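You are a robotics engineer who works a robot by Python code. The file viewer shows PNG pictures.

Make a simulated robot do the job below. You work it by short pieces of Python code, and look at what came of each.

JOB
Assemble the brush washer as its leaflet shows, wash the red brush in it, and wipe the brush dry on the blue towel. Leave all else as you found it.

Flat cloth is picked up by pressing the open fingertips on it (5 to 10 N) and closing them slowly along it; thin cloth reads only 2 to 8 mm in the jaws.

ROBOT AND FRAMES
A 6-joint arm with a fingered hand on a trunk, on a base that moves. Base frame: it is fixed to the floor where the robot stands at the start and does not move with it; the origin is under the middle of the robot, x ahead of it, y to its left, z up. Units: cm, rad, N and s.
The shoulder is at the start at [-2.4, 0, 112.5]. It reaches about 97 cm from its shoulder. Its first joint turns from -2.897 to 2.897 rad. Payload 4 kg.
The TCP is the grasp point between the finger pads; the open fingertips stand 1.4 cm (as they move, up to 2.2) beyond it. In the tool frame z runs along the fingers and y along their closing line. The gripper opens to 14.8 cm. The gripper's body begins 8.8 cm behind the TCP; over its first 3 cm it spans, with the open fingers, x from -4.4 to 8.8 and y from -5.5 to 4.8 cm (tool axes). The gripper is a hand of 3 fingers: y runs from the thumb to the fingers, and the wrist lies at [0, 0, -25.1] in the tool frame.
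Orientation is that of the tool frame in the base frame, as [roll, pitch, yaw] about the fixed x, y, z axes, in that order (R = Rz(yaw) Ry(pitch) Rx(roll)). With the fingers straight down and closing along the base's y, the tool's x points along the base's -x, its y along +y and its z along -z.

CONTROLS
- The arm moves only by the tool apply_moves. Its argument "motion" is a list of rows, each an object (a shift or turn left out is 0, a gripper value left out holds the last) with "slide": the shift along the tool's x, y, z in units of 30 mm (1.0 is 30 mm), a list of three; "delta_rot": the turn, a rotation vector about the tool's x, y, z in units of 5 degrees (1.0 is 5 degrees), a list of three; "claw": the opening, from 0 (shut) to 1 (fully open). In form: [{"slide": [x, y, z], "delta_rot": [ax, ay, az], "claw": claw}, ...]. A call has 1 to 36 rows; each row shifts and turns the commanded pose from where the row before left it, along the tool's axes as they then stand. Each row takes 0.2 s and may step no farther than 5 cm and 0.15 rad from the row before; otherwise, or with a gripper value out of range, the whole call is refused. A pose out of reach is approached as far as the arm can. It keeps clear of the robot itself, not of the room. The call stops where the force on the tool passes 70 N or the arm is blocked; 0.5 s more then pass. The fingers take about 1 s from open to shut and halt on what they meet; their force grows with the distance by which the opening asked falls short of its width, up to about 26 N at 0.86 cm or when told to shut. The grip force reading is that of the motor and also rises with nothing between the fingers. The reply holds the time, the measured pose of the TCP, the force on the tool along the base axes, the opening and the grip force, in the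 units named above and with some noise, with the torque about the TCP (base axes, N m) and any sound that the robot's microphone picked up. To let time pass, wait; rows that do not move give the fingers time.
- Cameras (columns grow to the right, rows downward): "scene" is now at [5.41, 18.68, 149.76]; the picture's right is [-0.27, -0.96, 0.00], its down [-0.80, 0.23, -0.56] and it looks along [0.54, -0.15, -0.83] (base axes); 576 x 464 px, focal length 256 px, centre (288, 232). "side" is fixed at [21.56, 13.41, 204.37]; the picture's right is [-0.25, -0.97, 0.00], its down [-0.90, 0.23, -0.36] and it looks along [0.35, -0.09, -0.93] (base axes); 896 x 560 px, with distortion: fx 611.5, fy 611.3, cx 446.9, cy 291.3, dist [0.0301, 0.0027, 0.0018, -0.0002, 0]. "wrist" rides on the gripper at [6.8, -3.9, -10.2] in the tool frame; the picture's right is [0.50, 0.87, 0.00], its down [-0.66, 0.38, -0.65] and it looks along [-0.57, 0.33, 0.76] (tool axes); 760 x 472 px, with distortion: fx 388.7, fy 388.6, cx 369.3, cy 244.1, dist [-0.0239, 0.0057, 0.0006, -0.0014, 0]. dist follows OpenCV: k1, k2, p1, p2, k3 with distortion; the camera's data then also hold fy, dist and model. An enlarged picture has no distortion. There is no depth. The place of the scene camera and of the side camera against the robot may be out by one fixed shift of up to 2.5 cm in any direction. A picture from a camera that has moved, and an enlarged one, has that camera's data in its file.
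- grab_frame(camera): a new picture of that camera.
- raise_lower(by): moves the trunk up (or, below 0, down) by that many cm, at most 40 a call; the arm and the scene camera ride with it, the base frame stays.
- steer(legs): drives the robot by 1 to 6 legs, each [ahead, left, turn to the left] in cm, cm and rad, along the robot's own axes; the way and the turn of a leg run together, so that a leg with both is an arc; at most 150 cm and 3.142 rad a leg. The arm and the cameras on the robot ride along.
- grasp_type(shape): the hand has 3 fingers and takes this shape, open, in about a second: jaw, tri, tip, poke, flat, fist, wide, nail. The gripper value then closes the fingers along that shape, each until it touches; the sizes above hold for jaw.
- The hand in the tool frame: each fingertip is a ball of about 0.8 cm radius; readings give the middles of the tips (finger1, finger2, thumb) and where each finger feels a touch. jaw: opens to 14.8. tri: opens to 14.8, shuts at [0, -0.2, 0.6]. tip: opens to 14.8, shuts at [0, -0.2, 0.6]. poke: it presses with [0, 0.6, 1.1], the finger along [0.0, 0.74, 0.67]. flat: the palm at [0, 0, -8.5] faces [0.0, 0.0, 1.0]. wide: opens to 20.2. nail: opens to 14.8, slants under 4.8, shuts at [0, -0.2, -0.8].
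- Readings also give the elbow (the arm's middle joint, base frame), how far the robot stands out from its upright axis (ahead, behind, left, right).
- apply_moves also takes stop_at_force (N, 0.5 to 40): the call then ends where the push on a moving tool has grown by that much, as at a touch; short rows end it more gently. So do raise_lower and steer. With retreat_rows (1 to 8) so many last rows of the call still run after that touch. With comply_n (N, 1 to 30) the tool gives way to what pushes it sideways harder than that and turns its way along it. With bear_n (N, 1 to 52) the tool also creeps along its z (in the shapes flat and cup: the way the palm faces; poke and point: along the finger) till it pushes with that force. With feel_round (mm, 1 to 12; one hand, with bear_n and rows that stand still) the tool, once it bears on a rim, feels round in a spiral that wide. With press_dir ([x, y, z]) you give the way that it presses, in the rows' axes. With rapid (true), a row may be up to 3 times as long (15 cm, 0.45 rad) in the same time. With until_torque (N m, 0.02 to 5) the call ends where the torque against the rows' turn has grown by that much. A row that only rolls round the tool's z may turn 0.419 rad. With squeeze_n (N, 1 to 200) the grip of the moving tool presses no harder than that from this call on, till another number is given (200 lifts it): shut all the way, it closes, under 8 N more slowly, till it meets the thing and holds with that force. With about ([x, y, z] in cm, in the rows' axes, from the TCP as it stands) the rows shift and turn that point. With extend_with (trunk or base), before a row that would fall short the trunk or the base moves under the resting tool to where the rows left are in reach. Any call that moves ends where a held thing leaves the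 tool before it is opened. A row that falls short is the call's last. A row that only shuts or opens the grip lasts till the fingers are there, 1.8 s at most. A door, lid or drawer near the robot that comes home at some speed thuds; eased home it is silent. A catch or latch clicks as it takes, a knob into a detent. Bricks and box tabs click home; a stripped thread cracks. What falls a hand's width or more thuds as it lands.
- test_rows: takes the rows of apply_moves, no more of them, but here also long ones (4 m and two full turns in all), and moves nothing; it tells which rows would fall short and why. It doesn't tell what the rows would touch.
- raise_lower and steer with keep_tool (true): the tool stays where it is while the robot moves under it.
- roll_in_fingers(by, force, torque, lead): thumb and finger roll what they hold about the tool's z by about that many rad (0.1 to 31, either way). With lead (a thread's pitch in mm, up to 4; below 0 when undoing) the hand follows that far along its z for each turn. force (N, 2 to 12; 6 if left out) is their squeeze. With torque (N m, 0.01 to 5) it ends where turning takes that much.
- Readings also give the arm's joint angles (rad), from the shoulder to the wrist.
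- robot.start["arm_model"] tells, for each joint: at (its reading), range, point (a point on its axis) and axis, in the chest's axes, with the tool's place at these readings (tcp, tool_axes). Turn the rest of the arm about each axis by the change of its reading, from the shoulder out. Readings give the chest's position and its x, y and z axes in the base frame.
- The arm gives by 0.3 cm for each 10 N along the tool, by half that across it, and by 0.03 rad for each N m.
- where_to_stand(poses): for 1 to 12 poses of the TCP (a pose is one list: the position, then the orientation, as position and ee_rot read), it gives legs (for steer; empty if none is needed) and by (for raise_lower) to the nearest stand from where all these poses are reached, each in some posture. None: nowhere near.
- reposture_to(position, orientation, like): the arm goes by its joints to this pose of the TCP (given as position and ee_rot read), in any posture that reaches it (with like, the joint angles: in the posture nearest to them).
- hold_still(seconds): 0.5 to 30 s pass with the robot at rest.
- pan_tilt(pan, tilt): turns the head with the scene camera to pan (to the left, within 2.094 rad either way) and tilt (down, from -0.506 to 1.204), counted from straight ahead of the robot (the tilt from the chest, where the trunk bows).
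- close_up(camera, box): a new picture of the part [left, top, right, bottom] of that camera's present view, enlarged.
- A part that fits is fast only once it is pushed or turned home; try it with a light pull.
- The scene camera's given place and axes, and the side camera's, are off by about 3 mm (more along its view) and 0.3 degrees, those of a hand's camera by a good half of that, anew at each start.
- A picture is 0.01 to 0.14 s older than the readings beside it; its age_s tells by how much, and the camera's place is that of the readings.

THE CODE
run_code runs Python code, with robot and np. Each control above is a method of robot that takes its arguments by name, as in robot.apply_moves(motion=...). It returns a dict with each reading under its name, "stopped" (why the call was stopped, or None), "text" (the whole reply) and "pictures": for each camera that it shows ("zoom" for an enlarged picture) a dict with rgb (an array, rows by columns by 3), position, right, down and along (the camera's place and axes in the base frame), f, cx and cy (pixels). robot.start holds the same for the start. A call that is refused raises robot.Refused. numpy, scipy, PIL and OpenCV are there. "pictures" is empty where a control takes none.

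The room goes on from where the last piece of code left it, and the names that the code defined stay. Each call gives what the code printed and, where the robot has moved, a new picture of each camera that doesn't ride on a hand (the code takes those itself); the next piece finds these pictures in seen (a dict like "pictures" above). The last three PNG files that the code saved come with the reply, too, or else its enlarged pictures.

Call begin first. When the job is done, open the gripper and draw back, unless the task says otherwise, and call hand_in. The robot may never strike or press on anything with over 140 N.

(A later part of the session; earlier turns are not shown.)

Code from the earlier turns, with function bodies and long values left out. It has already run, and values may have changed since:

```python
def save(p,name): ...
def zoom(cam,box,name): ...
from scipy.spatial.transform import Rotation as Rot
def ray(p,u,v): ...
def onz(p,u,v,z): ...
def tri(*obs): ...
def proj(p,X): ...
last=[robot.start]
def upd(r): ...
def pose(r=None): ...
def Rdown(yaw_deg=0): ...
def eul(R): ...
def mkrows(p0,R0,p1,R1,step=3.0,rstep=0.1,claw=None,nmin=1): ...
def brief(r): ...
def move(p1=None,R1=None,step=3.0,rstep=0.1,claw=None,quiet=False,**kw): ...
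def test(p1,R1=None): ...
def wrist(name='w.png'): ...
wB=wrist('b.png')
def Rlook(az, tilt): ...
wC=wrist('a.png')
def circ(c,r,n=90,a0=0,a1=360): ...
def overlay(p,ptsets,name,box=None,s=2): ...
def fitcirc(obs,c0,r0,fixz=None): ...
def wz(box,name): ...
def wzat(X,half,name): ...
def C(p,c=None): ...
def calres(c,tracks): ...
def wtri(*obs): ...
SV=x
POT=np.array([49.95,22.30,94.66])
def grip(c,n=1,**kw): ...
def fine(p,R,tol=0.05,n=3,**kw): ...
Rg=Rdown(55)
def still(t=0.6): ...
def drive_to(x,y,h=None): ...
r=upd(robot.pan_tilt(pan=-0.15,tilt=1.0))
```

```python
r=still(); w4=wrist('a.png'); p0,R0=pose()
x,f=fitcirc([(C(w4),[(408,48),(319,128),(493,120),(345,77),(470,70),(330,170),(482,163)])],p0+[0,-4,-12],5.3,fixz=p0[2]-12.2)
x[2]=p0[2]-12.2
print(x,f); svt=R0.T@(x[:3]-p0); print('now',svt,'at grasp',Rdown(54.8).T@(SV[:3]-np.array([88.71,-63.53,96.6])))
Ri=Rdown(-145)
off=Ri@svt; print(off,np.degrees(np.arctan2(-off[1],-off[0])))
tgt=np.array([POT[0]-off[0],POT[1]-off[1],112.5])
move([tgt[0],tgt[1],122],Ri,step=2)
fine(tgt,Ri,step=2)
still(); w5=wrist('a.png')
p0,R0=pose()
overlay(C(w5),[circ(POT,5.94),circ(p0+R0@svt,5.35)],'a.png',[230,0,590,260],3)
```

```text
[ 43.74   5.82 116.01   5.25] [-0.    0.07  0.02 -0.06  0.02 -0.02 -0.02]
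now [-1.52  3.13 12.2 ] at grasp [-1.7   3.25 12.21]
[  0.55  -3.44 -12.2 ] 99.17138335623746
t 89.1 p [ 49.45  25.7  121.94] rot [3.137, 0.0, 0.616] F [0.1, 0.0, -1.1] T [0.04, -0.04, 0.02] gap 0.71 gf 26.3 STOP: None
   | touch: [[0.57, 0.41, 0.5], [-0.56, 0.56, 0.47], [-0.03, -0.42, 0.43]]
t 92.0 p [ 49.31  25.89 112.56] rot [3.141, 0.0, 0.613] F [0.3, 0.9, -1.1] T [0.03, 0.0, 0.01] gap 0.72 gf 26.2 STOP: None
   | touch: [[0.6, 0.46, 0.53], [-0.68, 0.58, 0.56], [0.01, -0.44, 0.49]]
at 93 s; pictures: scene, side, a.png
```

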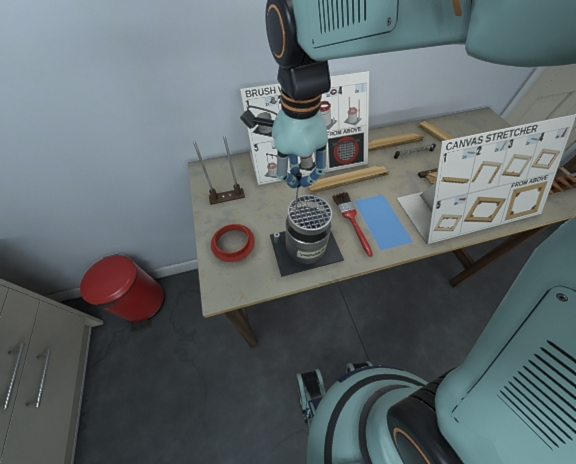

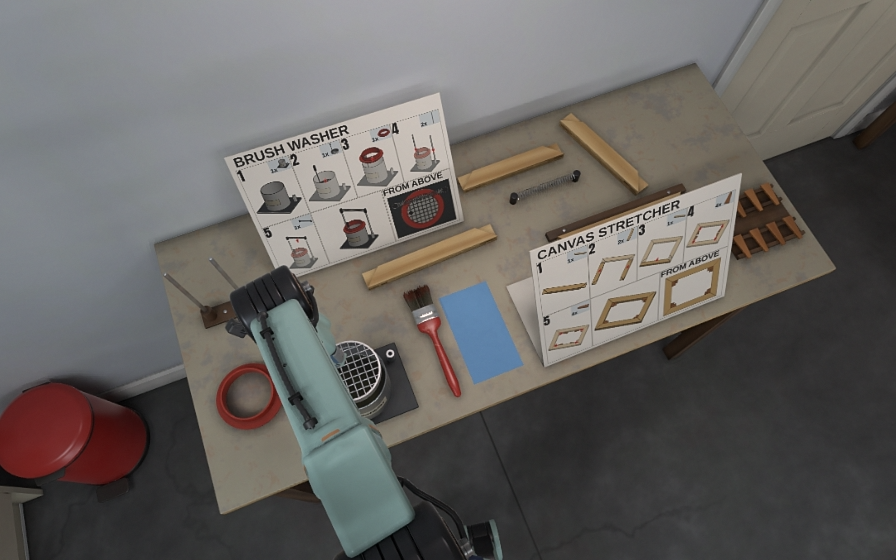

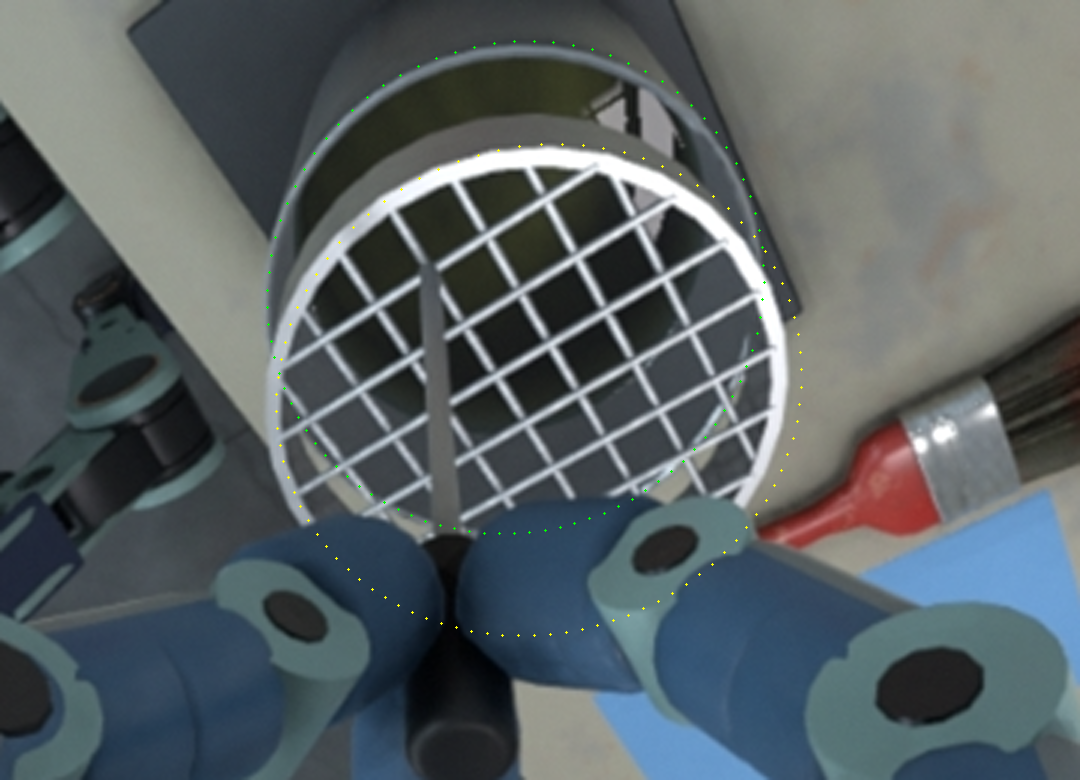

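```python
r=move([tgt[0],tgt[1],107],Ri,step=0.6,stop_at_force=3)
w6=wrist('a.png')
if not r['stopped']:
    r=move([tgt[0],tgt[1],99.5],Ri,step=0.4,stop_at_force=3)
    w7=wrist('b.png')
```

```text
t 95.3 p [ 49.26  25.89 107.21] rot [3.141, 0.0, 0.603] F [0.1, 0.4, -1.1] T [0.0, 0.01, 0.01] gap 0.71 gf 25.5 STOP: None
   | touch: [[0.61, 0.49, 0.47], [-0.65, 0.43, 0.49], [0.05, -0.29, 0.52]]
t 99.8 p [49.42 25.72 99.36] rot [-3.141, 0.0, 0.613] F [0.4, -0.2, -0.7] T [0.0, -0.02, -0.01] gap 0.68 gf 25.9 STOP: None
   | touch: [[0.62, 0.48, 0.5], [-0.63, 0.46, 0.48], [0.0, -0.37, 0.51]]
at 100 s; pictures: scene, side, a.png, b.png
```

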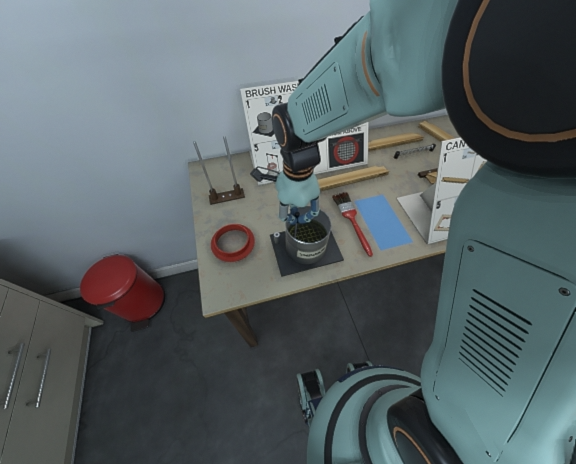

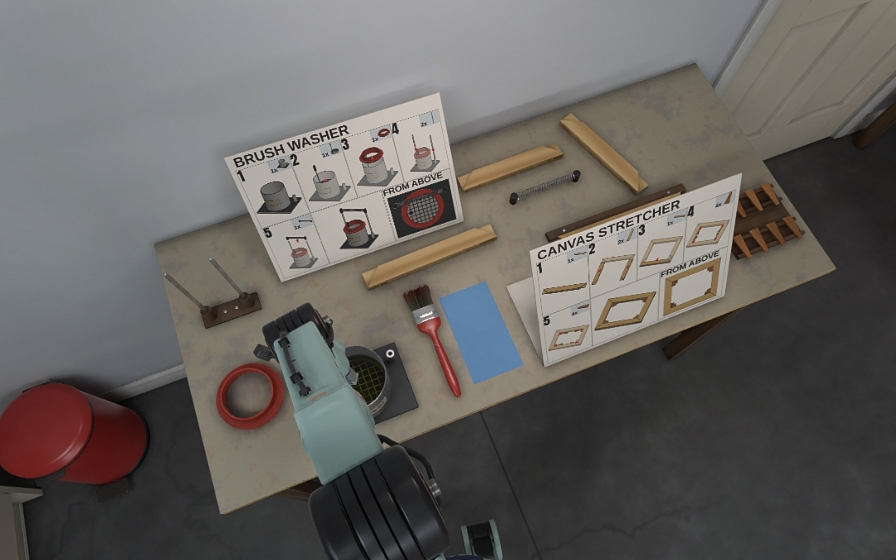

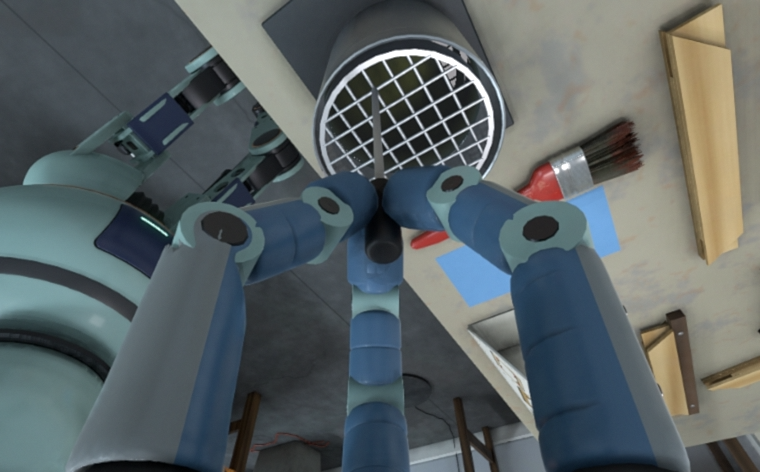

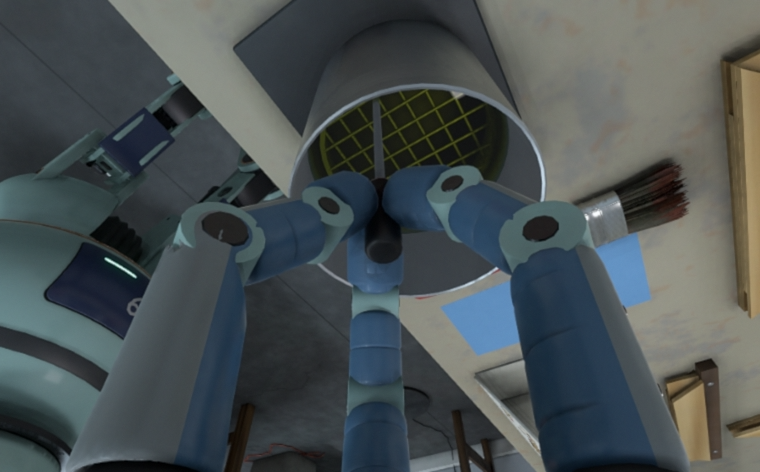

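```python
r=move([tgt[0],tgt[1]-0.05,96.8],Ri,step=0.15,stop_at_force=3)
r=still(); brief(r); print(r.get('mean force'))
w7=wrist('a.png')
```

```text
t 103.2 p [49.39 25.67 97.75] rot [-3.141, -0.001, 0.613] F [0.4, 0.2, 1.2] T [0.02, 0.04, 0.01] gap 0.69 gf 26.5 STOP: stopped in row 14: the force on the tool changed by as much as was asked; the commanded pose now lies on the row's line, as far along as the tool got
   | touch: [[0.62, 0.38, 0.54], [-0.63, 0.41, 0.46], [0.02, -0.41, 0.58]]
t 103.8 p [49.39 25.66 97.75] rot [-3.141, -0.001, 0.613] F [0.1, 0.7, 0.1] T [-0.02, 0.02, -0.04] gap 0.69 gf 26.3 STOP: None
   | touch: [[0.61, 0.43, 0.5], [-0.62, 0.38, 0.51], [-0.04, -0.38, 0.64]]
[-0.23, 0.69, 0.56]
at 104 s; pictures: scene, side, a.png
```

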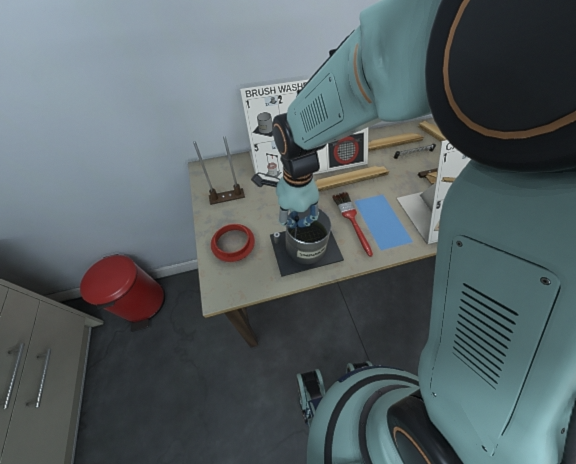

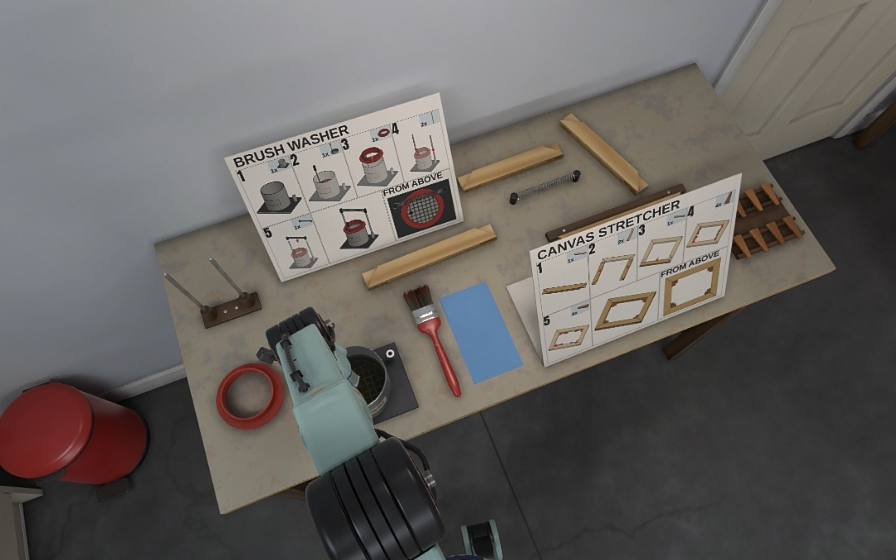

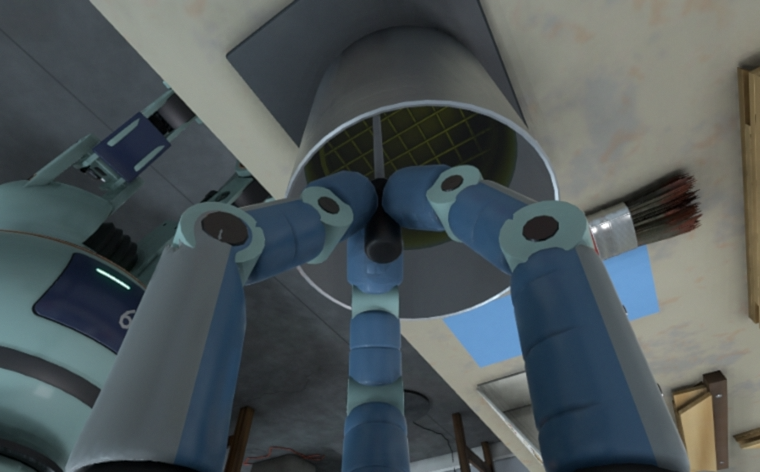

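```python
r=upd(robot.apply_moves(motion=[{'claw':0.08},{'claw':0.12},{'claw':0.17},{'claw':0.25},{}])); brief(r)
p0,R0=pose()
move(p0+[0,0,12],Ri,step=1.5)
grip(1.0)
move([50,34,110],Rdown(-140)); still()
zA=wzat([50,22.3,92],110,'a.png')
move([50,50,106],Rdown(-90),rstep=0.14); still()
zB=wzat([54,44,83],100,'b.png')
move([46,38,106],Rdown(0),rstep=0.14); still()
zC=wzat([54,44,83],100,'c.png')
```

```text
t 105.9 p [49.4  25.65 97.74] rot [3.141, -0.001, 0.613] F [0.2, 0.3, 0.8] T [-0.01, 0.02, 0.02] gap 3.67 gf 0.2 STOP: None
t 107.9 p [ 49.63  25.59 109.78] rot [3.141, -0.001, 0.613] F [0.1, -0.7, -0.2] T [0.03, -0.04, -0.02] gap 3.7 gf 0.0 STOP: None
t 109.3 p [ 49.63  25.58 109.66] rot [3.141, -0.001, 0.613] F [-0.2, -0.2, 0.3] T [-0.01, -0.01, 0.01] gap 14.68 gf 0.1 STOP: None
   tips [[7.11, 4.07, 0.62], [-7.08, 4.11, 0.6], [-0.02, -8.19, 0.57]] {}
t 110.4 p [ 50.04  34.1  110.35] rot [-3.137, 0.003, 0.693] F [-0.5, 0.0, -0.3] T [-0.01, -0.01, 0.02] gap 14.68 gf 0.1 STOP: None
t 113.0 p [ 49.88  49.9  105.76] rot [3.137, 0.003, 1.575] F [-1.0, 0.3, -1.5] T [-0.02, 0.0, 0.0] gap 14.68 gf 0.1 STOP: None
t 116.4 p [ 46.07  38.02 105.99] rot [-3.14, 0.001, 3.141] F [0.6, 0.2, -0.5] T [0.0, 0.01, 0.03] gap 14.68 gf 0.0 STOP: None
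at 117 s; pictures: scene, side, a.png, b.png, c.png
```

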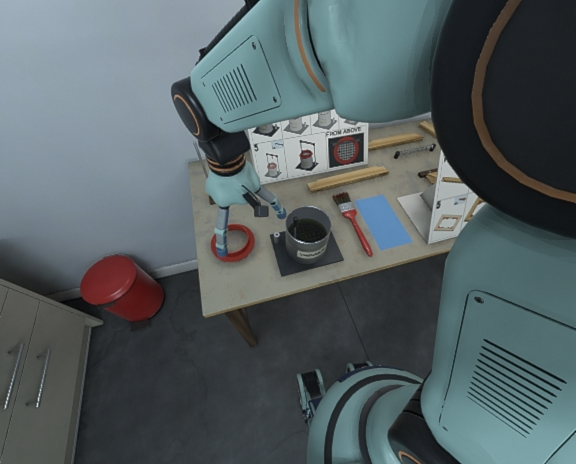

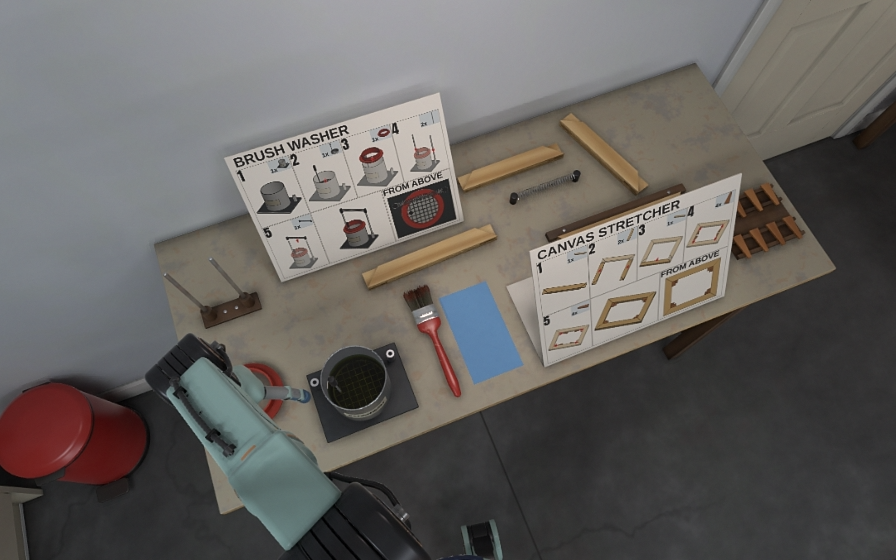

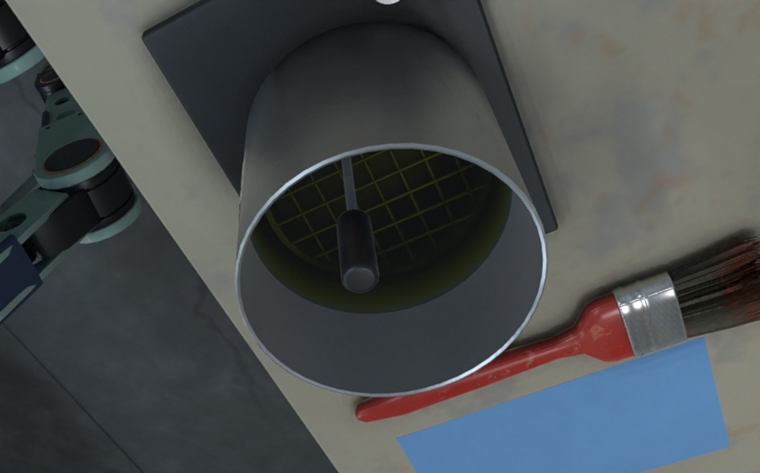

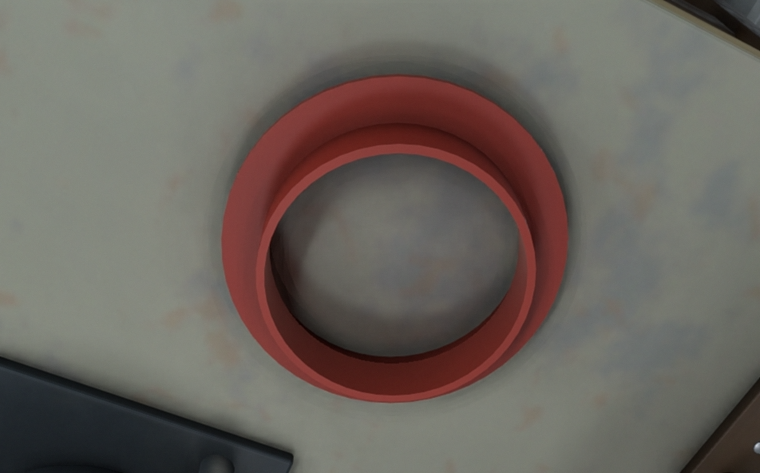

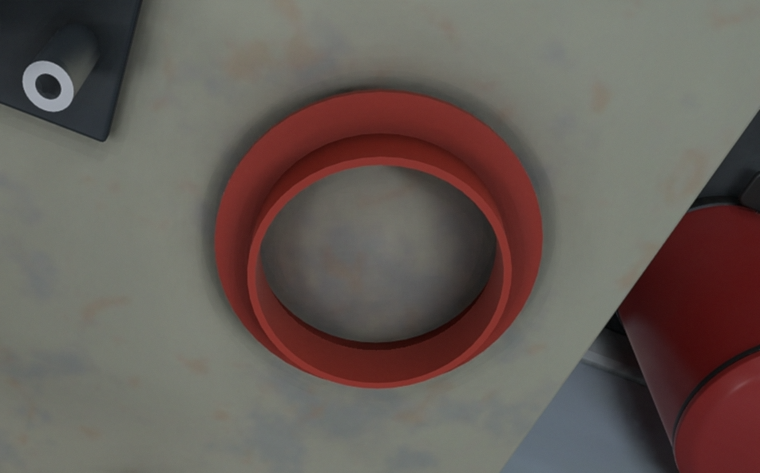

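```python
x,f=fitcirc([(C(zB),[(398,144),(256,275),(395,403),(536,270)]),(C(zC),[(380,156),(247,272),(378,388),(512,272)])],[54,44,85],5); print('collar top outer',x,f); RG=x
x,f=fitcirc([(C(zB),[(398,153),(265,275),(395,395),(527,270)]),(C(zC),[(380,165),(256,272),(378,382),(503,272)])],[54,44,85],5); print('collar top inner',x,f)
x,f=fitcirc([(C(zB),[(398,75),(221,240),(569,235),(290,118),(510,118)]),(C(zC),[(380,91),(215,240),(543,235),(280,132),(480,130)])],[54,44,83],6); print('flange',x,f); FL=x
x,f=fitcirc([(C(zA),[(400,143),(235,275),(385,396),(547,258)])],POT,5.9,fixz=94.66); print('pot',x,f)
print('handle top',onz(C(zA),360,279,98.7))
print('socket',wtri((zC,48,86),(wB,386,140.5),(wC,446.5,190)), [onz(C(zC),u,v,86.7) for u,v in [(23,80),(74,94),(35,82),(61,90)]])
print('plate corner',wtri((zC,105,139),(zB,292,456)))
for z in (83,83.3,83.6):
    print(z,[round(float(np.linalg.norm(onz(C(p),u,v,z)[:2]-RG[:2])),2) for p,u,v in [(zB,398,123),(zC,380,133),(zB,392,356),(zC,378,342),(zB,392,363),(zC,378,349)]])
```

```text
collar top outer [54.41 43.77 85.62  5.08] [ 0.01 -0.03  0.02 -0.02  0.01  0.    0.    0.01]
collar top inner [54.41 43.79 85.58  4.75] [ 0.02 -0.01 -0.   -0.03  0.01  0.    0.02 -0.02]
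flange [54.42 43.82 83.73  6.52] [ 0.12  0.04 -0.01 -0.07 -0.03  0.18  0.03  0.   -0.12 -0.14]
pot [ 49.88  22.25 -14.83   5.95] [ 0.01 -0.01  0.01 -0.01]
handle top [49.48 25.84 98.7 ]
socket (array([52.91, 30.5 , 86.74]), [0.03, 0.02, 0.0]) [array([53.12, 29.76, 86.7 ]), array([52.75, 31.32, 86.7 ]), array([53.  , 30.11, 86.7 ]), array([52.83, 30.92, 86.7 ])]
plate corner (array([55.78, 32.53, 82.3 ]), [0.07, 0.07])
83 [4.9, 4.85, 4.53, 4.54, 4.87, 4.91]
83.3 [5.0, 4.97, 4.34, 4.33, 4.68, 4.7]
83.6 [5.1, 5.09, 4.16, 4.13, 4.49, 4.49]
at 117 s; pictures: none, as the robot has not moved
```

```python
POT=np.array([49.91,22.27,94.66])
Rr=Rdown(-30)
grip(0.8)
move([54.41,43.78,92],Rr)
fine(np.array([54.41,43.78,88.5]),Rr)
r=move([54.41,43.78,85.25],Rr,step=0.6,stop_at_force=4)
still(); w1=wrist('a.png'); brief(last[0])
```

```text
t 118.4 p [ 46.07  38.04 105.99] rot [-3.14, 0.003, 3.139] F [-0.8, -0.6, 0.2] T [-0.03, -0.02, 0.01] gap 11.66 gf 0.0 STOP: None
   tips [[5.84, 3.33, 0.6], [-5.79, 3.39, 0.58], [0.0, -6.73, 0.65]] {}
t 120.1 p [54.14 43.72 92.15] rot [-3.14, -0.003, 2.617] F [0.1, 0.0, 0.0] T [-0.03, 0.01, 0.0] gap 11.73 gf 0.1 STOP: None
t 121.8 p [54.47 43.79 88.39] rot [3.142, -0.003, 2.62] F [0.5, 1.1, 1.1] T [0.0, 0.01, -0.02] gap 11.73 gf 0.1 STOP: None
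t 123.5 p [54.5  43.91 85.36] rot [3.141, 0.002, 2.616] F [0.7, 0.6, 0.1] T [-0.03, 0.05, 0.0] gap 11.73 gf 0.0 STOP: None
t 124.1 p [54.51 43.9  85.39] rot [3.141, 0.002, 2.616] F [-0.7, 0.6, -0.5] T [0.02, 0.02, -0.02] gap 11.73 gf 0.0 STOP: None
at 124 s; pictures: scene, side, a.png
```

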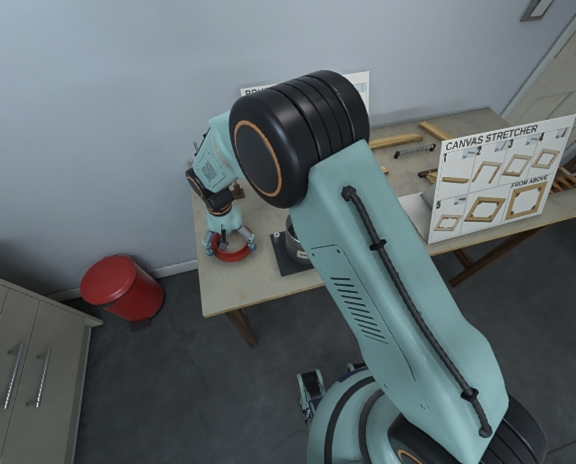

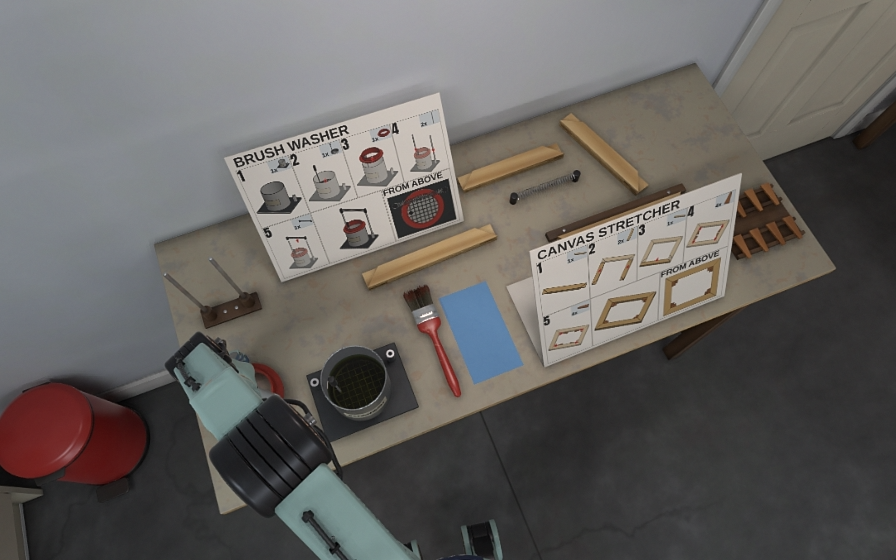

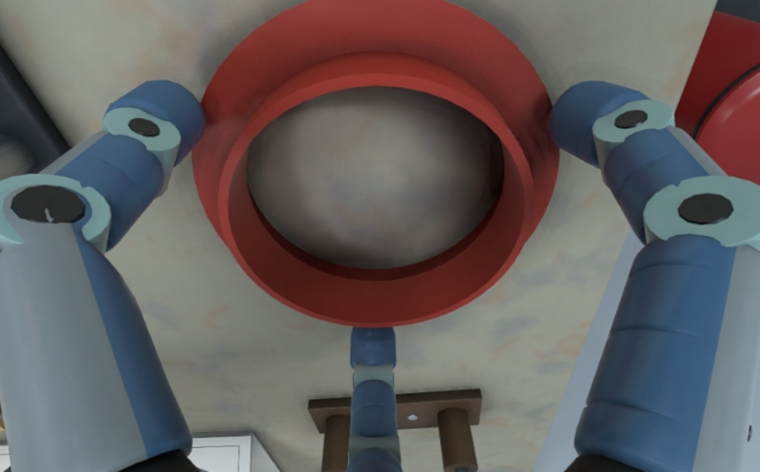

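```python
move([54.43,43.8,85.25],Rr,step=0.6,stop_at_force=4)
r=upd(robot.apply_moves(motion=[{'claw':0.74},{'claw':0.68},{'claw':0.6},{'claw':0.55},{},{}],squeeze_n=18)); brief(r); print(r['fingertips'])
pg,Rgr=pose()
r=move(pg+[0,0,4],Rr,step=0.8)
still(); w2=wrist('a.png'); brief(last[0]); print(last[0]['fingertips'])
```

```text
t 124.6 p [54.06 43.68 85.2 ] rot [3.141, 0.002, 2.616] F [-1.0, 0.7, -0.8] T [-0.02, 0.0, -0.01] gap 11.73 gf 0.0 STOP: None
t 126.8 p [54.05 43.68 85.2 ] rot [3.141, 0.002, 2.616] F [-0.8, 0.0, -0.6] T [-0.02, 0.0, -0.03] gap 9.56 gf 17.8 STOP: None
   | touch: [[4.18, 2.55, 0.63], [-4.51, 2.56, 0.57], [-0.14, -5.15, 0.6]]
[[4.68, 2.63, 0.6], [-4.9, 2.89, 0.57], [-0.04, -5.67, 0.59]]
t 128.3 p [54.32 43.64 89.23] rot [3.14, 0.004, 2.616] F [0.9, 0.6, -0.3] T [0.01, 0.03, -0.01] gap 9.54 gf 17.8 STOP: None
   | touch: [[4.19, 2.58, 0.56], [-4.49, 2.57, 0.59], [-0.09, -5.15, 0.59]]
t 128.9 p [54.31 43.62 89.21] rot [3.141, 0.002, 2.616] F [-0.6, -0.1, -0.4] T [-0.01, 0.03, -0.01] gap 9.54 gf 17.8 STOP: None
   | touch: [[4.21, 2.59, 0.58], [-4.52, 2.67, 0.66], [-0.11, -5.17, 0.57]]
[[4.71, 2.73, 0.6], [-4.9, 2.89, 0.57], [-0.04, -5.67, 0.59]]
at 129 s; pictures: scene, side, a.png
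```

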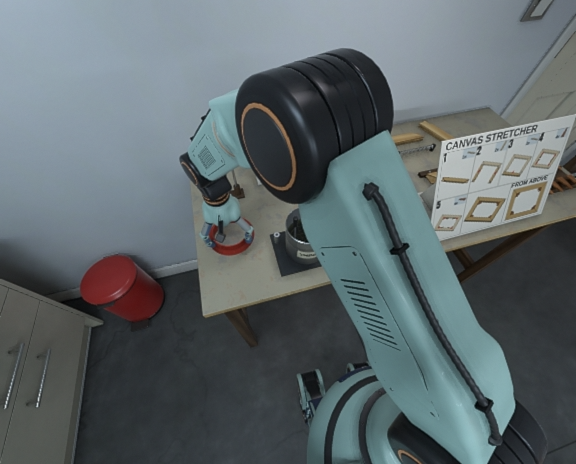

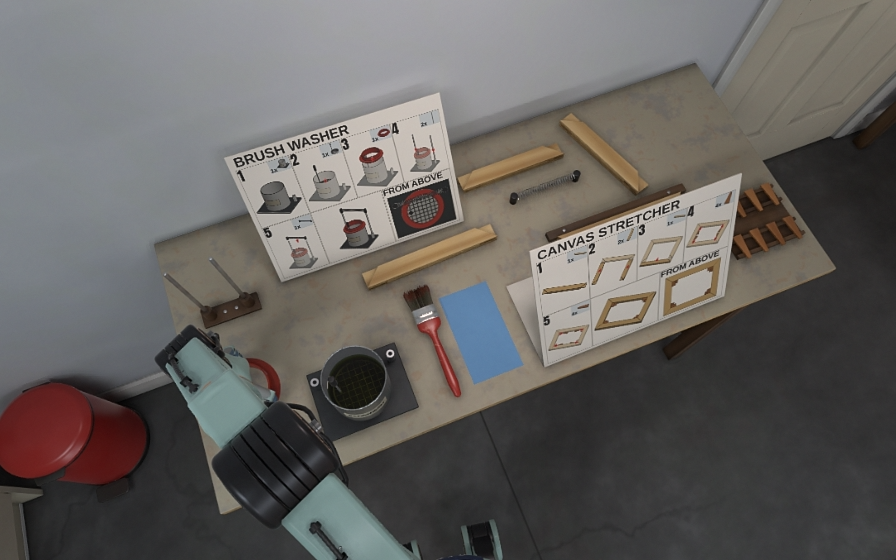

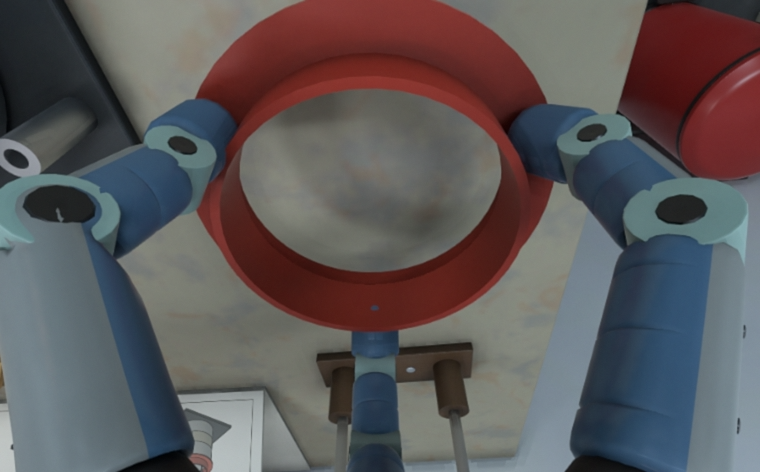

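```python
p0,R0=pose()
x,f=fitcirc([(C(w2),[(375,76),(375,331),(219,215),(529,205),(262,106),(482,103),(268,295),(482,293)])],p0,5.08,fixz=p0[2]+0.4); print(x,f)
rgt=R0.T@(np.array([x[0],x[1],p0[2]+0.4])-p0); print(rgt)
move([54.3,43.6,107],Rr,step=2)
off=Rr@rgt
tgt=np.array([POT[0]-off[0],POT[1]-off[1],107])
move(tgt,Rr,step=2)
tgt[2]=104
move(tgt,Rr,step=1); still(); brief(last[0]); print(tgt)
w=wrist('a.png'); p0,R0=pose()
overlay(C(w),[circ(POT,5.94),circ(p0+R0@rgt,5.08)],'a.png',s=1.5)
```

```text
[54.19 43.45 89.21  4.94] [-0.03  0.17 -0.1  -0.12  0.12  0.09 -0.08 -0.04]
[ 0.02 -0.21 -0.4 ]
t 131.1 p [ 54.36  43.69 106.87] rot [-3.142, -0.004, 2.622] F [-0.4, 0.4, 0.1] T [0.0, 0.01, -0.02] gap 9.52 gf 17.7 STOP: None
   | touch: [[4.19, 2.65, 0.53], [-4.52, 2.62, 0.55], [-0.11, -5.06, 0.62]]
t 133.8 p [ 49.86  22.47 106.95] rot [-3.141, 0.001, 2.616] F [0.1, -0.4, -0.7] T [-0.01, 0.04, -0.02] gap 9.51 gf 17.6 STOP: None
   | touch: [[4.21, 2.71, 0.54], [-4.54, 2.64, 0.6], [-0.06, -5.1, 0.65]]
t 134.8 p [ 50.14  22.52 104.28] rot [-3.139, 0.001, 2.616] F [0.8, -0.3, -1.2] T [0.01, 0.02, 0.04] gap 9.45 gf 17.8 STOP: None
   | touch: [[4.16, 2.73, 0.58], [-4.52, 2.69, 0.66], [-0.04, -5.09, 0.57]]
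t 135.4 p [ 50.11  22.52 104.28] rot [-3.139, 0.001, 2.616] F [-0.1, -0.3, 0.1] T [0.0, 0.03, -0.02] gap 9.45 gf 17.9 STOP: None
   | touch: [[4.26, 2.68, 0.65], [-4.43, 2.83, 0.59], [-0.09, -5.07, 0.58]]
[ 50.03  22.44 104.  ]
at 135 s; pictures: scene, side, a.png
```

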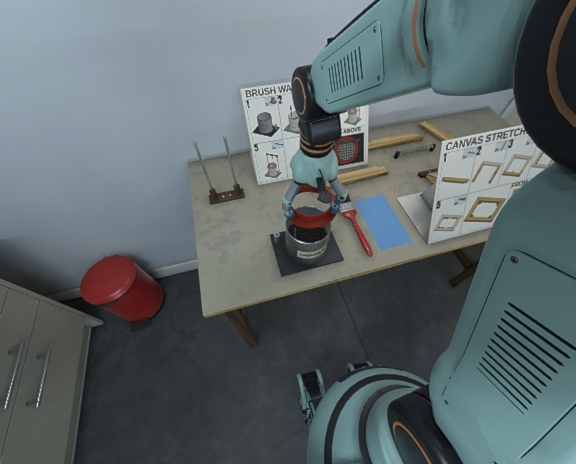

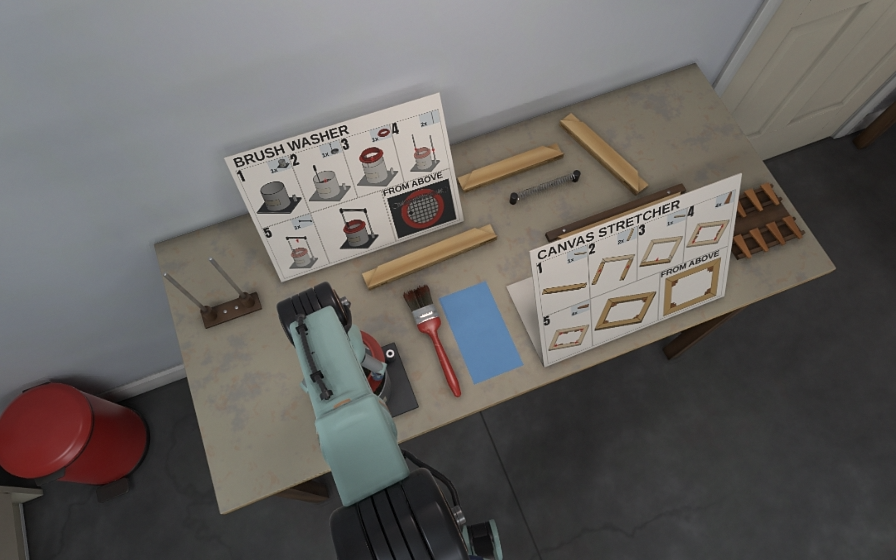

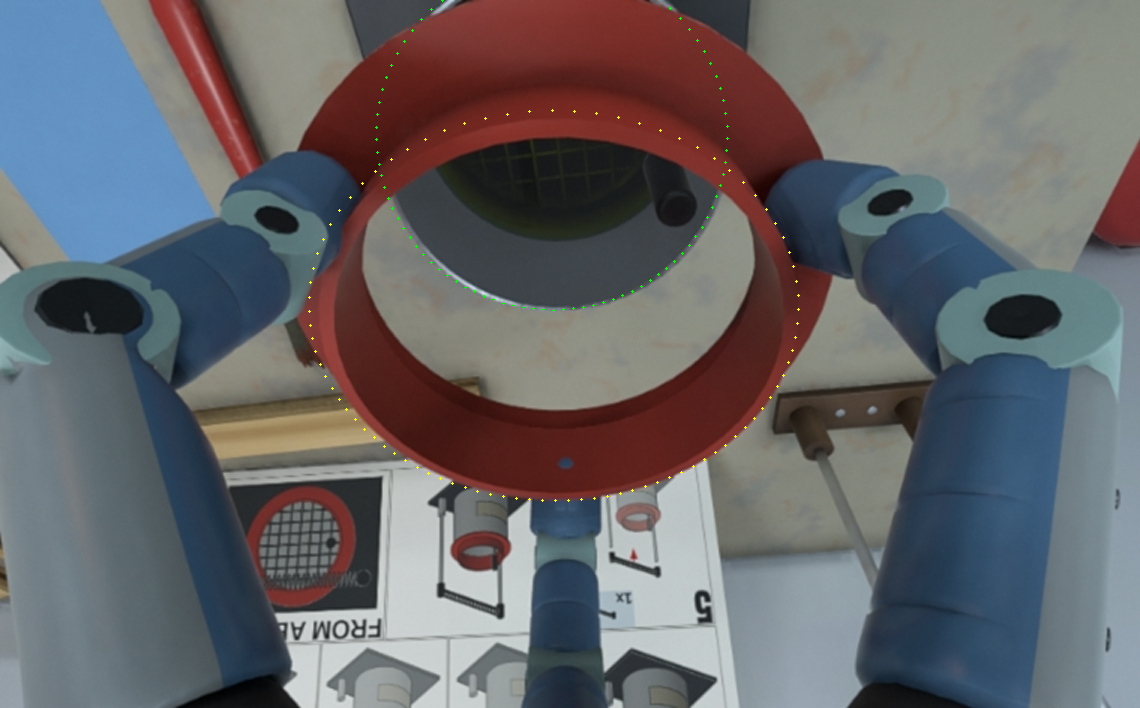

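```python
def rel(d,n=1,idle=0,**kw):
    p0,R0=pose()
    row={'slide':(R0.T@np.array(d,float)/n/3).tolist()}
    return upd(robot.apply_moves(motion=[row]*n+[{}]*idle,**kw))
base=pose()[0]; c=np.zeros(3)
for d in [[0.1,0,0]]*3+[[-0.1,0,0]]*6+[[0,0.1,0]]*3+[[0,-0.1,0]]*5+[[0,0,-0.3]]*2:
    r=rel(d); c+=d; print(c,pose()[0]-base,np.round(r['ee_rot'],3).tolist(),r['time_s'],r['chest position'])
```

```text
[0.1 0.  0. ] [-0.05  0.07 -0.08] [-3.139, 0.001, 2.616] 135.8 [3.09, 14.29, 112.94]
[0.2 0.  0. ] [-0.03 -0.16 -0.23] [-3.139, 0.001, 2.616] 136.2 [3.08, 14.29, 112.94]
[0.3 0.  0. ] [ 0.24 -0.18 -0.02] [-3.139, 0.001, 2.616] 136.8 [3.08, 14.29, 112.94]
[0.2 0.  0. ] [ 0.16 -0.07  0.09] [-3.139, 0.001, 2.616] 137.3 [3.08, 14.29, 112.94]
[0.1 0.  0. ] [ 0.1  -0.11  0.  ] [-3.139, 0.003, 2.616] 137.8 [3.08, 14.29, 112.94]
[0. 0. 0.] [ 0.03 -0.08  0.05] [-3.139, 0.003, 2.616] 138.3 [3.08, 14.29, 112.94]
[-0.1  0.   0. ] [-0.07 -0.14  0.  ] [-3.139, 0.001, 2.616] 138.9 [3.08, 14.29, 112.94]
[-0.2  0.   0. ] [-0.34 -0.08  0.06] [-3.139, 0.001, 2.616] 139.4 [3.08, 14.29, 112.94]
[-0.3  0.   0. ] [-0.42 -0.04 -0.1 ] [-3.139, 0.001, 2.616] 139.9 [3.08, 14.29, 112.94]
[-0.3  0.1  0. ] [-0.41 -0.04 -0.09] [-3.139, 0.001, 2.616] 140.4 [3.08, 14.29, 112.94]
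[-0.3  0.2  0. ] [-0.19  0.17 -0.12] [-3.139, 0.001, 2.616] 141.0 [3.08, 14.29, 112.94]
[-0.3  0.3  0. ] [-0.31  0.25  0.01] [-3.139, 0.001, 2.616] 141.7 [3.07, 14.29, 112.94]
[-0.3  0.2  0. ] [-0.31  0.11  0.03] [-3.139, 0.001, 2.616] 142.2 [3.08, 14.29, 112.94]
[-0.3  0.1  0. ] [-0.27  0.11  0.  ] [-3.139, 0.001, 2.616] 142.7 [3.08, 14.28, 112.94]
[-0.3  0.   0. ] [-0.35 -0.01 -0.13] [-3.139, 0.001, 2.616] 143.2 [3.08, 14.28, 112.94]
[-0.3 -0.1  0. ] [-0.27 -0.25 -0.01] [-3.139, 0.001, 2.616] 143.7 [3.08, 14.28, 112.94]
[-0.3 -0.2  0. ] [-0.29 -0.32  0.07] [-3.139, 0.001, 2.616] 144.4 [3.08, 14.28, 112.94]
[-0.3 -0.2 -0.3] [-0.25 -0.28 -0.34] [-3.139, 0.001, 2.616] 144.9 [3.09, 14.29, 112.94]
[-0.3 -0.2 -0.6] [-0.38 -0.26 -0.67] [-3.139, 0.001, 2.616] 145.5 [3.09, 14.29, 112.94]
at 146 s; pictures: scene, side
```

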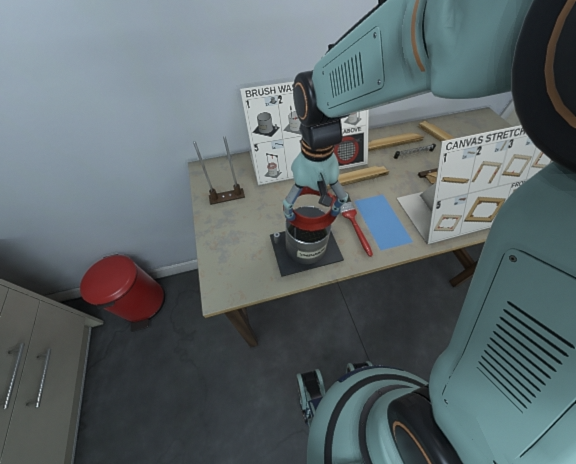

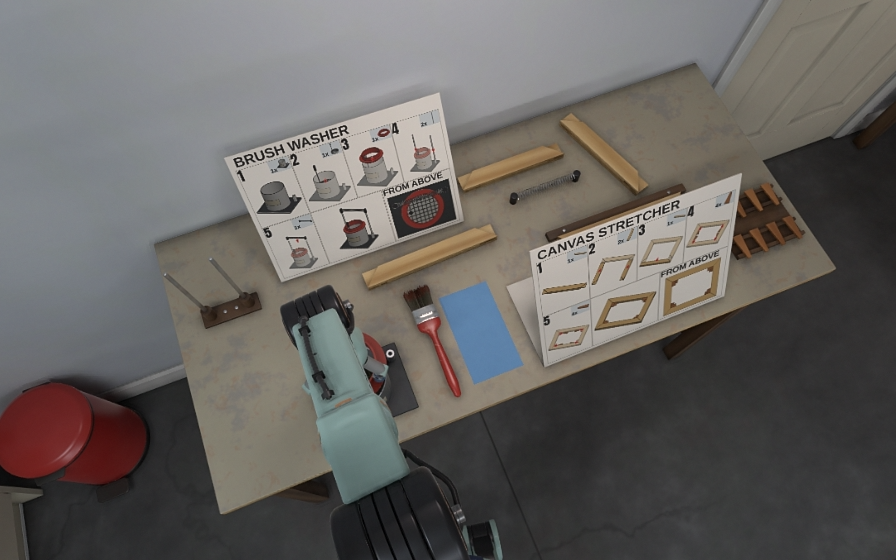

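```python
cmd=[base+c+np.array([-0.04,-0.07,-0.03]),pose()[1]]
def sync(a=1.0):
    p,R=pose()
    cmd[0]=cmd[0]+a*(p-cmd[0])
    cmd[1]=cmd[1]@Rot.from_rotvec(a*Rot.from_matrix(cmd[1].T@R).as_rotvec()).as_matrix()
def brief(r):
    print('t',r['time_s'],'p',np.array(r['position']),'rot',np.round(r['ee_rot'],3).tolist(),'F',r.get('mean force',r['contact_force']),'T',r['torque'],'gap',r['finger_gap'],'gf',r['grip_force'],('STOP: '+r['stopped'][:90]) if r['stopped'] else '')
    known=('time_s','position','ee_rot','contact_force','mean force','torque','finger_gap','grip_force','shape','fingertips','touch','joint','elbow','trunk','robot x','stands','chest','head pan','stopped')
    for l in r['text'].split('\n'):
        if l and not l.startswith(known): print('   |',l)
def move(p1=None,R1=None,step=3.0,rstep=0.1,claw=None,quiet=False,idle=0,a=0.25,**kw):
    p0,R0=cmd
    p1=p0.copy() if p1 is None else np.array(p1,float)
    if R1 is None:R1=R0
    rows=mkrows(p0,R0,p1,R1,step,rstep,claw)+[{}]*idle
    for i in range(0,len(rows),36):
        r=upd(robot.apply_moves(motion=rows[i:i+36],**kw))
        if r['stopped']: break
    cmd[0]=p1; cmd[1]=R1
    far=np.linalg.norm(pose()[0]-p1)>0.6
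    sync(1.0 if (r['stopped'] or far or 'bear_n' in kw or 'comply_n' in kw) else a)
    if not quiet or r['stopped'] or far: brief(r)
    return r
def drive_to(x,y,h=None):
    X,Y,H=last[0]['robot x, y, heading']
    d=np.array([x-X,y-Y]); c,s_=np.cos(H),np.sin(H)
    r=upd(robot.steer(legs=[[float(c*d[0]+s_*d[1]),float(-s_*d[0]+c*d[1]),0.0 if h is None else float(h-H)]])); brief(r); print('robot',r['robot x, y, heading']); sync(); return r
T=np.array([49.84,22.40,0])
move(T+[0,0,102.5],Rr,step=0.5)
r=move(T+[0,0,99],Rr,step=0.4,stop_at_force=3)
w=wrist('a.png')
if not r['stopped']:
    r=move(T+[0,0,95.8],Rr,step=0.2,stop_at_force=4)
    r=still(); brief(r); w=wrist('b.png')
```

```text
t 146.6 p [ 49.84  22.42 102.54] rot [3.137, 0.001, 2.615] F [-0.3, -0.7, 0.3] T [0.0, -0.01, 0.0] gap 9.53 gf 18.1 
t 148.9 p [49.83 22.56 99.06] rot [3.135, 0.001, 2.616] F [0.2, 0.8, -0.6] T [0.03, -0.01, 0.02] gap 9.54 gf 18.3 
t 152.1 p [49.97 22.42 96.84] rot [-3.14, 0.004, 2.616] F [-0.4, -0.7, 1.0] T [0.02, -0.02, -0.02] gap 9.59 gf 18.2 STOP: stopped in row 14: the force on the tool changed by as much as was asked; the commanded po
t 152.7 p [50.   22.45 96.86] rot [-3.139, 0.002, 2.616] F [-1.68, -0.81, 0.53] T [-0.01, 0.03, 0.03] gap 9.59 gf 18.1
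at 153 s; pictures: scene, side, a.png, b.png
```

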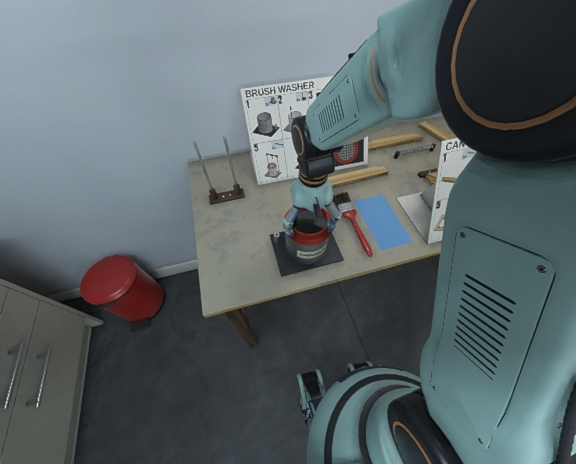

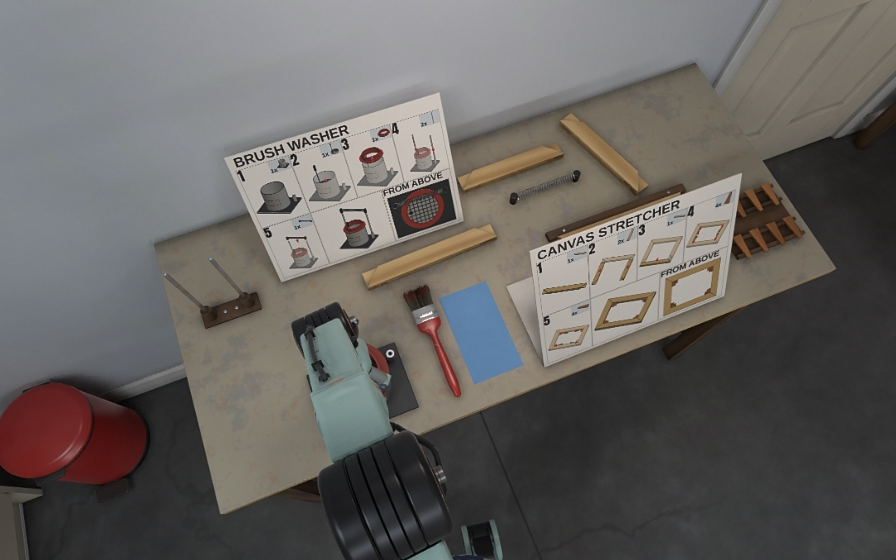

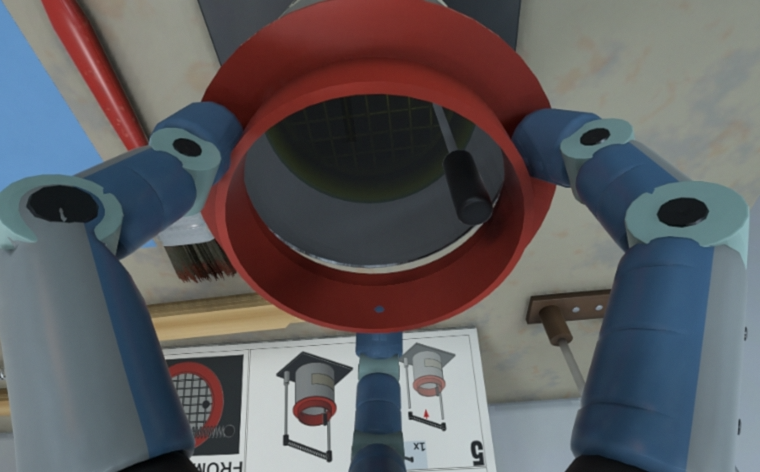

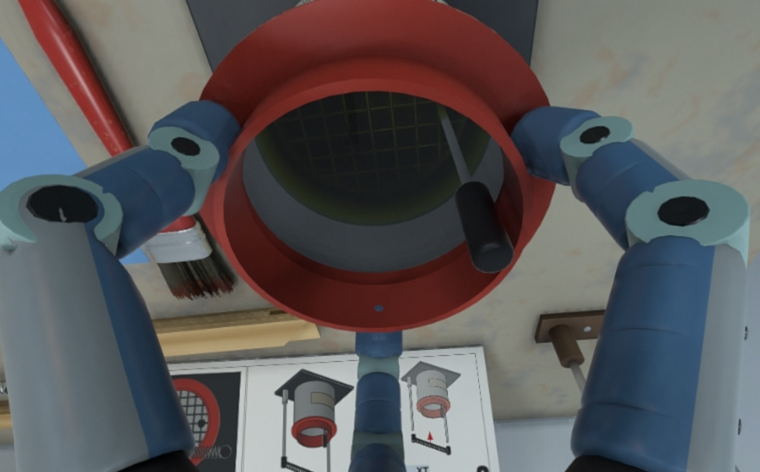

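```python
r=move([49.9,22.38,96.2],Rr,step=0.1,stop_at_force=8)
r=still(); brief(r)
r=upd(robot.apply_moves(motion=[{'claw':0.68},{'claw':0.74},{'claw':0.8},{}])); brief(r)
move([49.9,22.4,108],Rr,step=1.5)
grip(1.0)
move([36,22,104],Rr); still()
zA=wzat([50,22.3,94],110,'a.png')
move([50,10,110],Rdown(45),rstep=0.14); still()
zB=wzat([50,22.3,94],120,'b.png')
```

```text
t 154.3 p [49.93 22.45 96.83] rot [-3.14, 0.0, 2.622] F [-0.1, 0.1, 0.9] T [-0.03, -0.07, -0.02] gap 9.58 gf 18.3 STOP: stopped in row 6: the force on the tool changed by as much as was asked; the commanded pos
t 154.9 p [49.76 22.48 96.63] rot [-3.14, 0.002, 2.623] F [-0.29, -0.98, 0.59] T [-0.05, -0.04, 0.01] gap 9.58 gf 17.8 
t 156.7 p [49.81 22.45 96.63] rot [-3.14, 0.0, 2.623] F [-0.22, -0.58, 0.18] T [0.01, 0.03, 0.0] gap 11.65 gf 0.0 
t 158.7 p [ 49.9   22.27 108.03] rot [3.141, 0.002, 2.623] F [0.4, -0.1, 0.1] T [0.01, 0.0, 0.0] gap 11.65 gf 0.0 
t 159.7 p [ 49.92  22.27 107.99] rot [-3.14, 0.0, 2.623] F [0.09, 0.0, 0.45] T [0.0, -0.01, 0.01] gap 14.75 gf 0.0 
   tips [[7.12, 4.01, 0.56], [-7.19, 4.06, 0.66], [-0.02, -8.26, 0.56]] {}
t 161.2 p [ 36.02  22.03 104.08] rot [-3.138, -0.002, 2.613] F [0.1, -0.7, 0.5] T [0.01, -0.03, 0.03] gap 14.74 gf 0.2 
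t 164.2 p [ 50.02  10.07 109.88] rot [3.132, 0.0, -2.355] F [-0.3, -0.6, 0.0] T [0.04, 0.02, -0.02] gap 14.74 gf 0.0
at 165 s; pictures: scene, side, a.png, b.png
```

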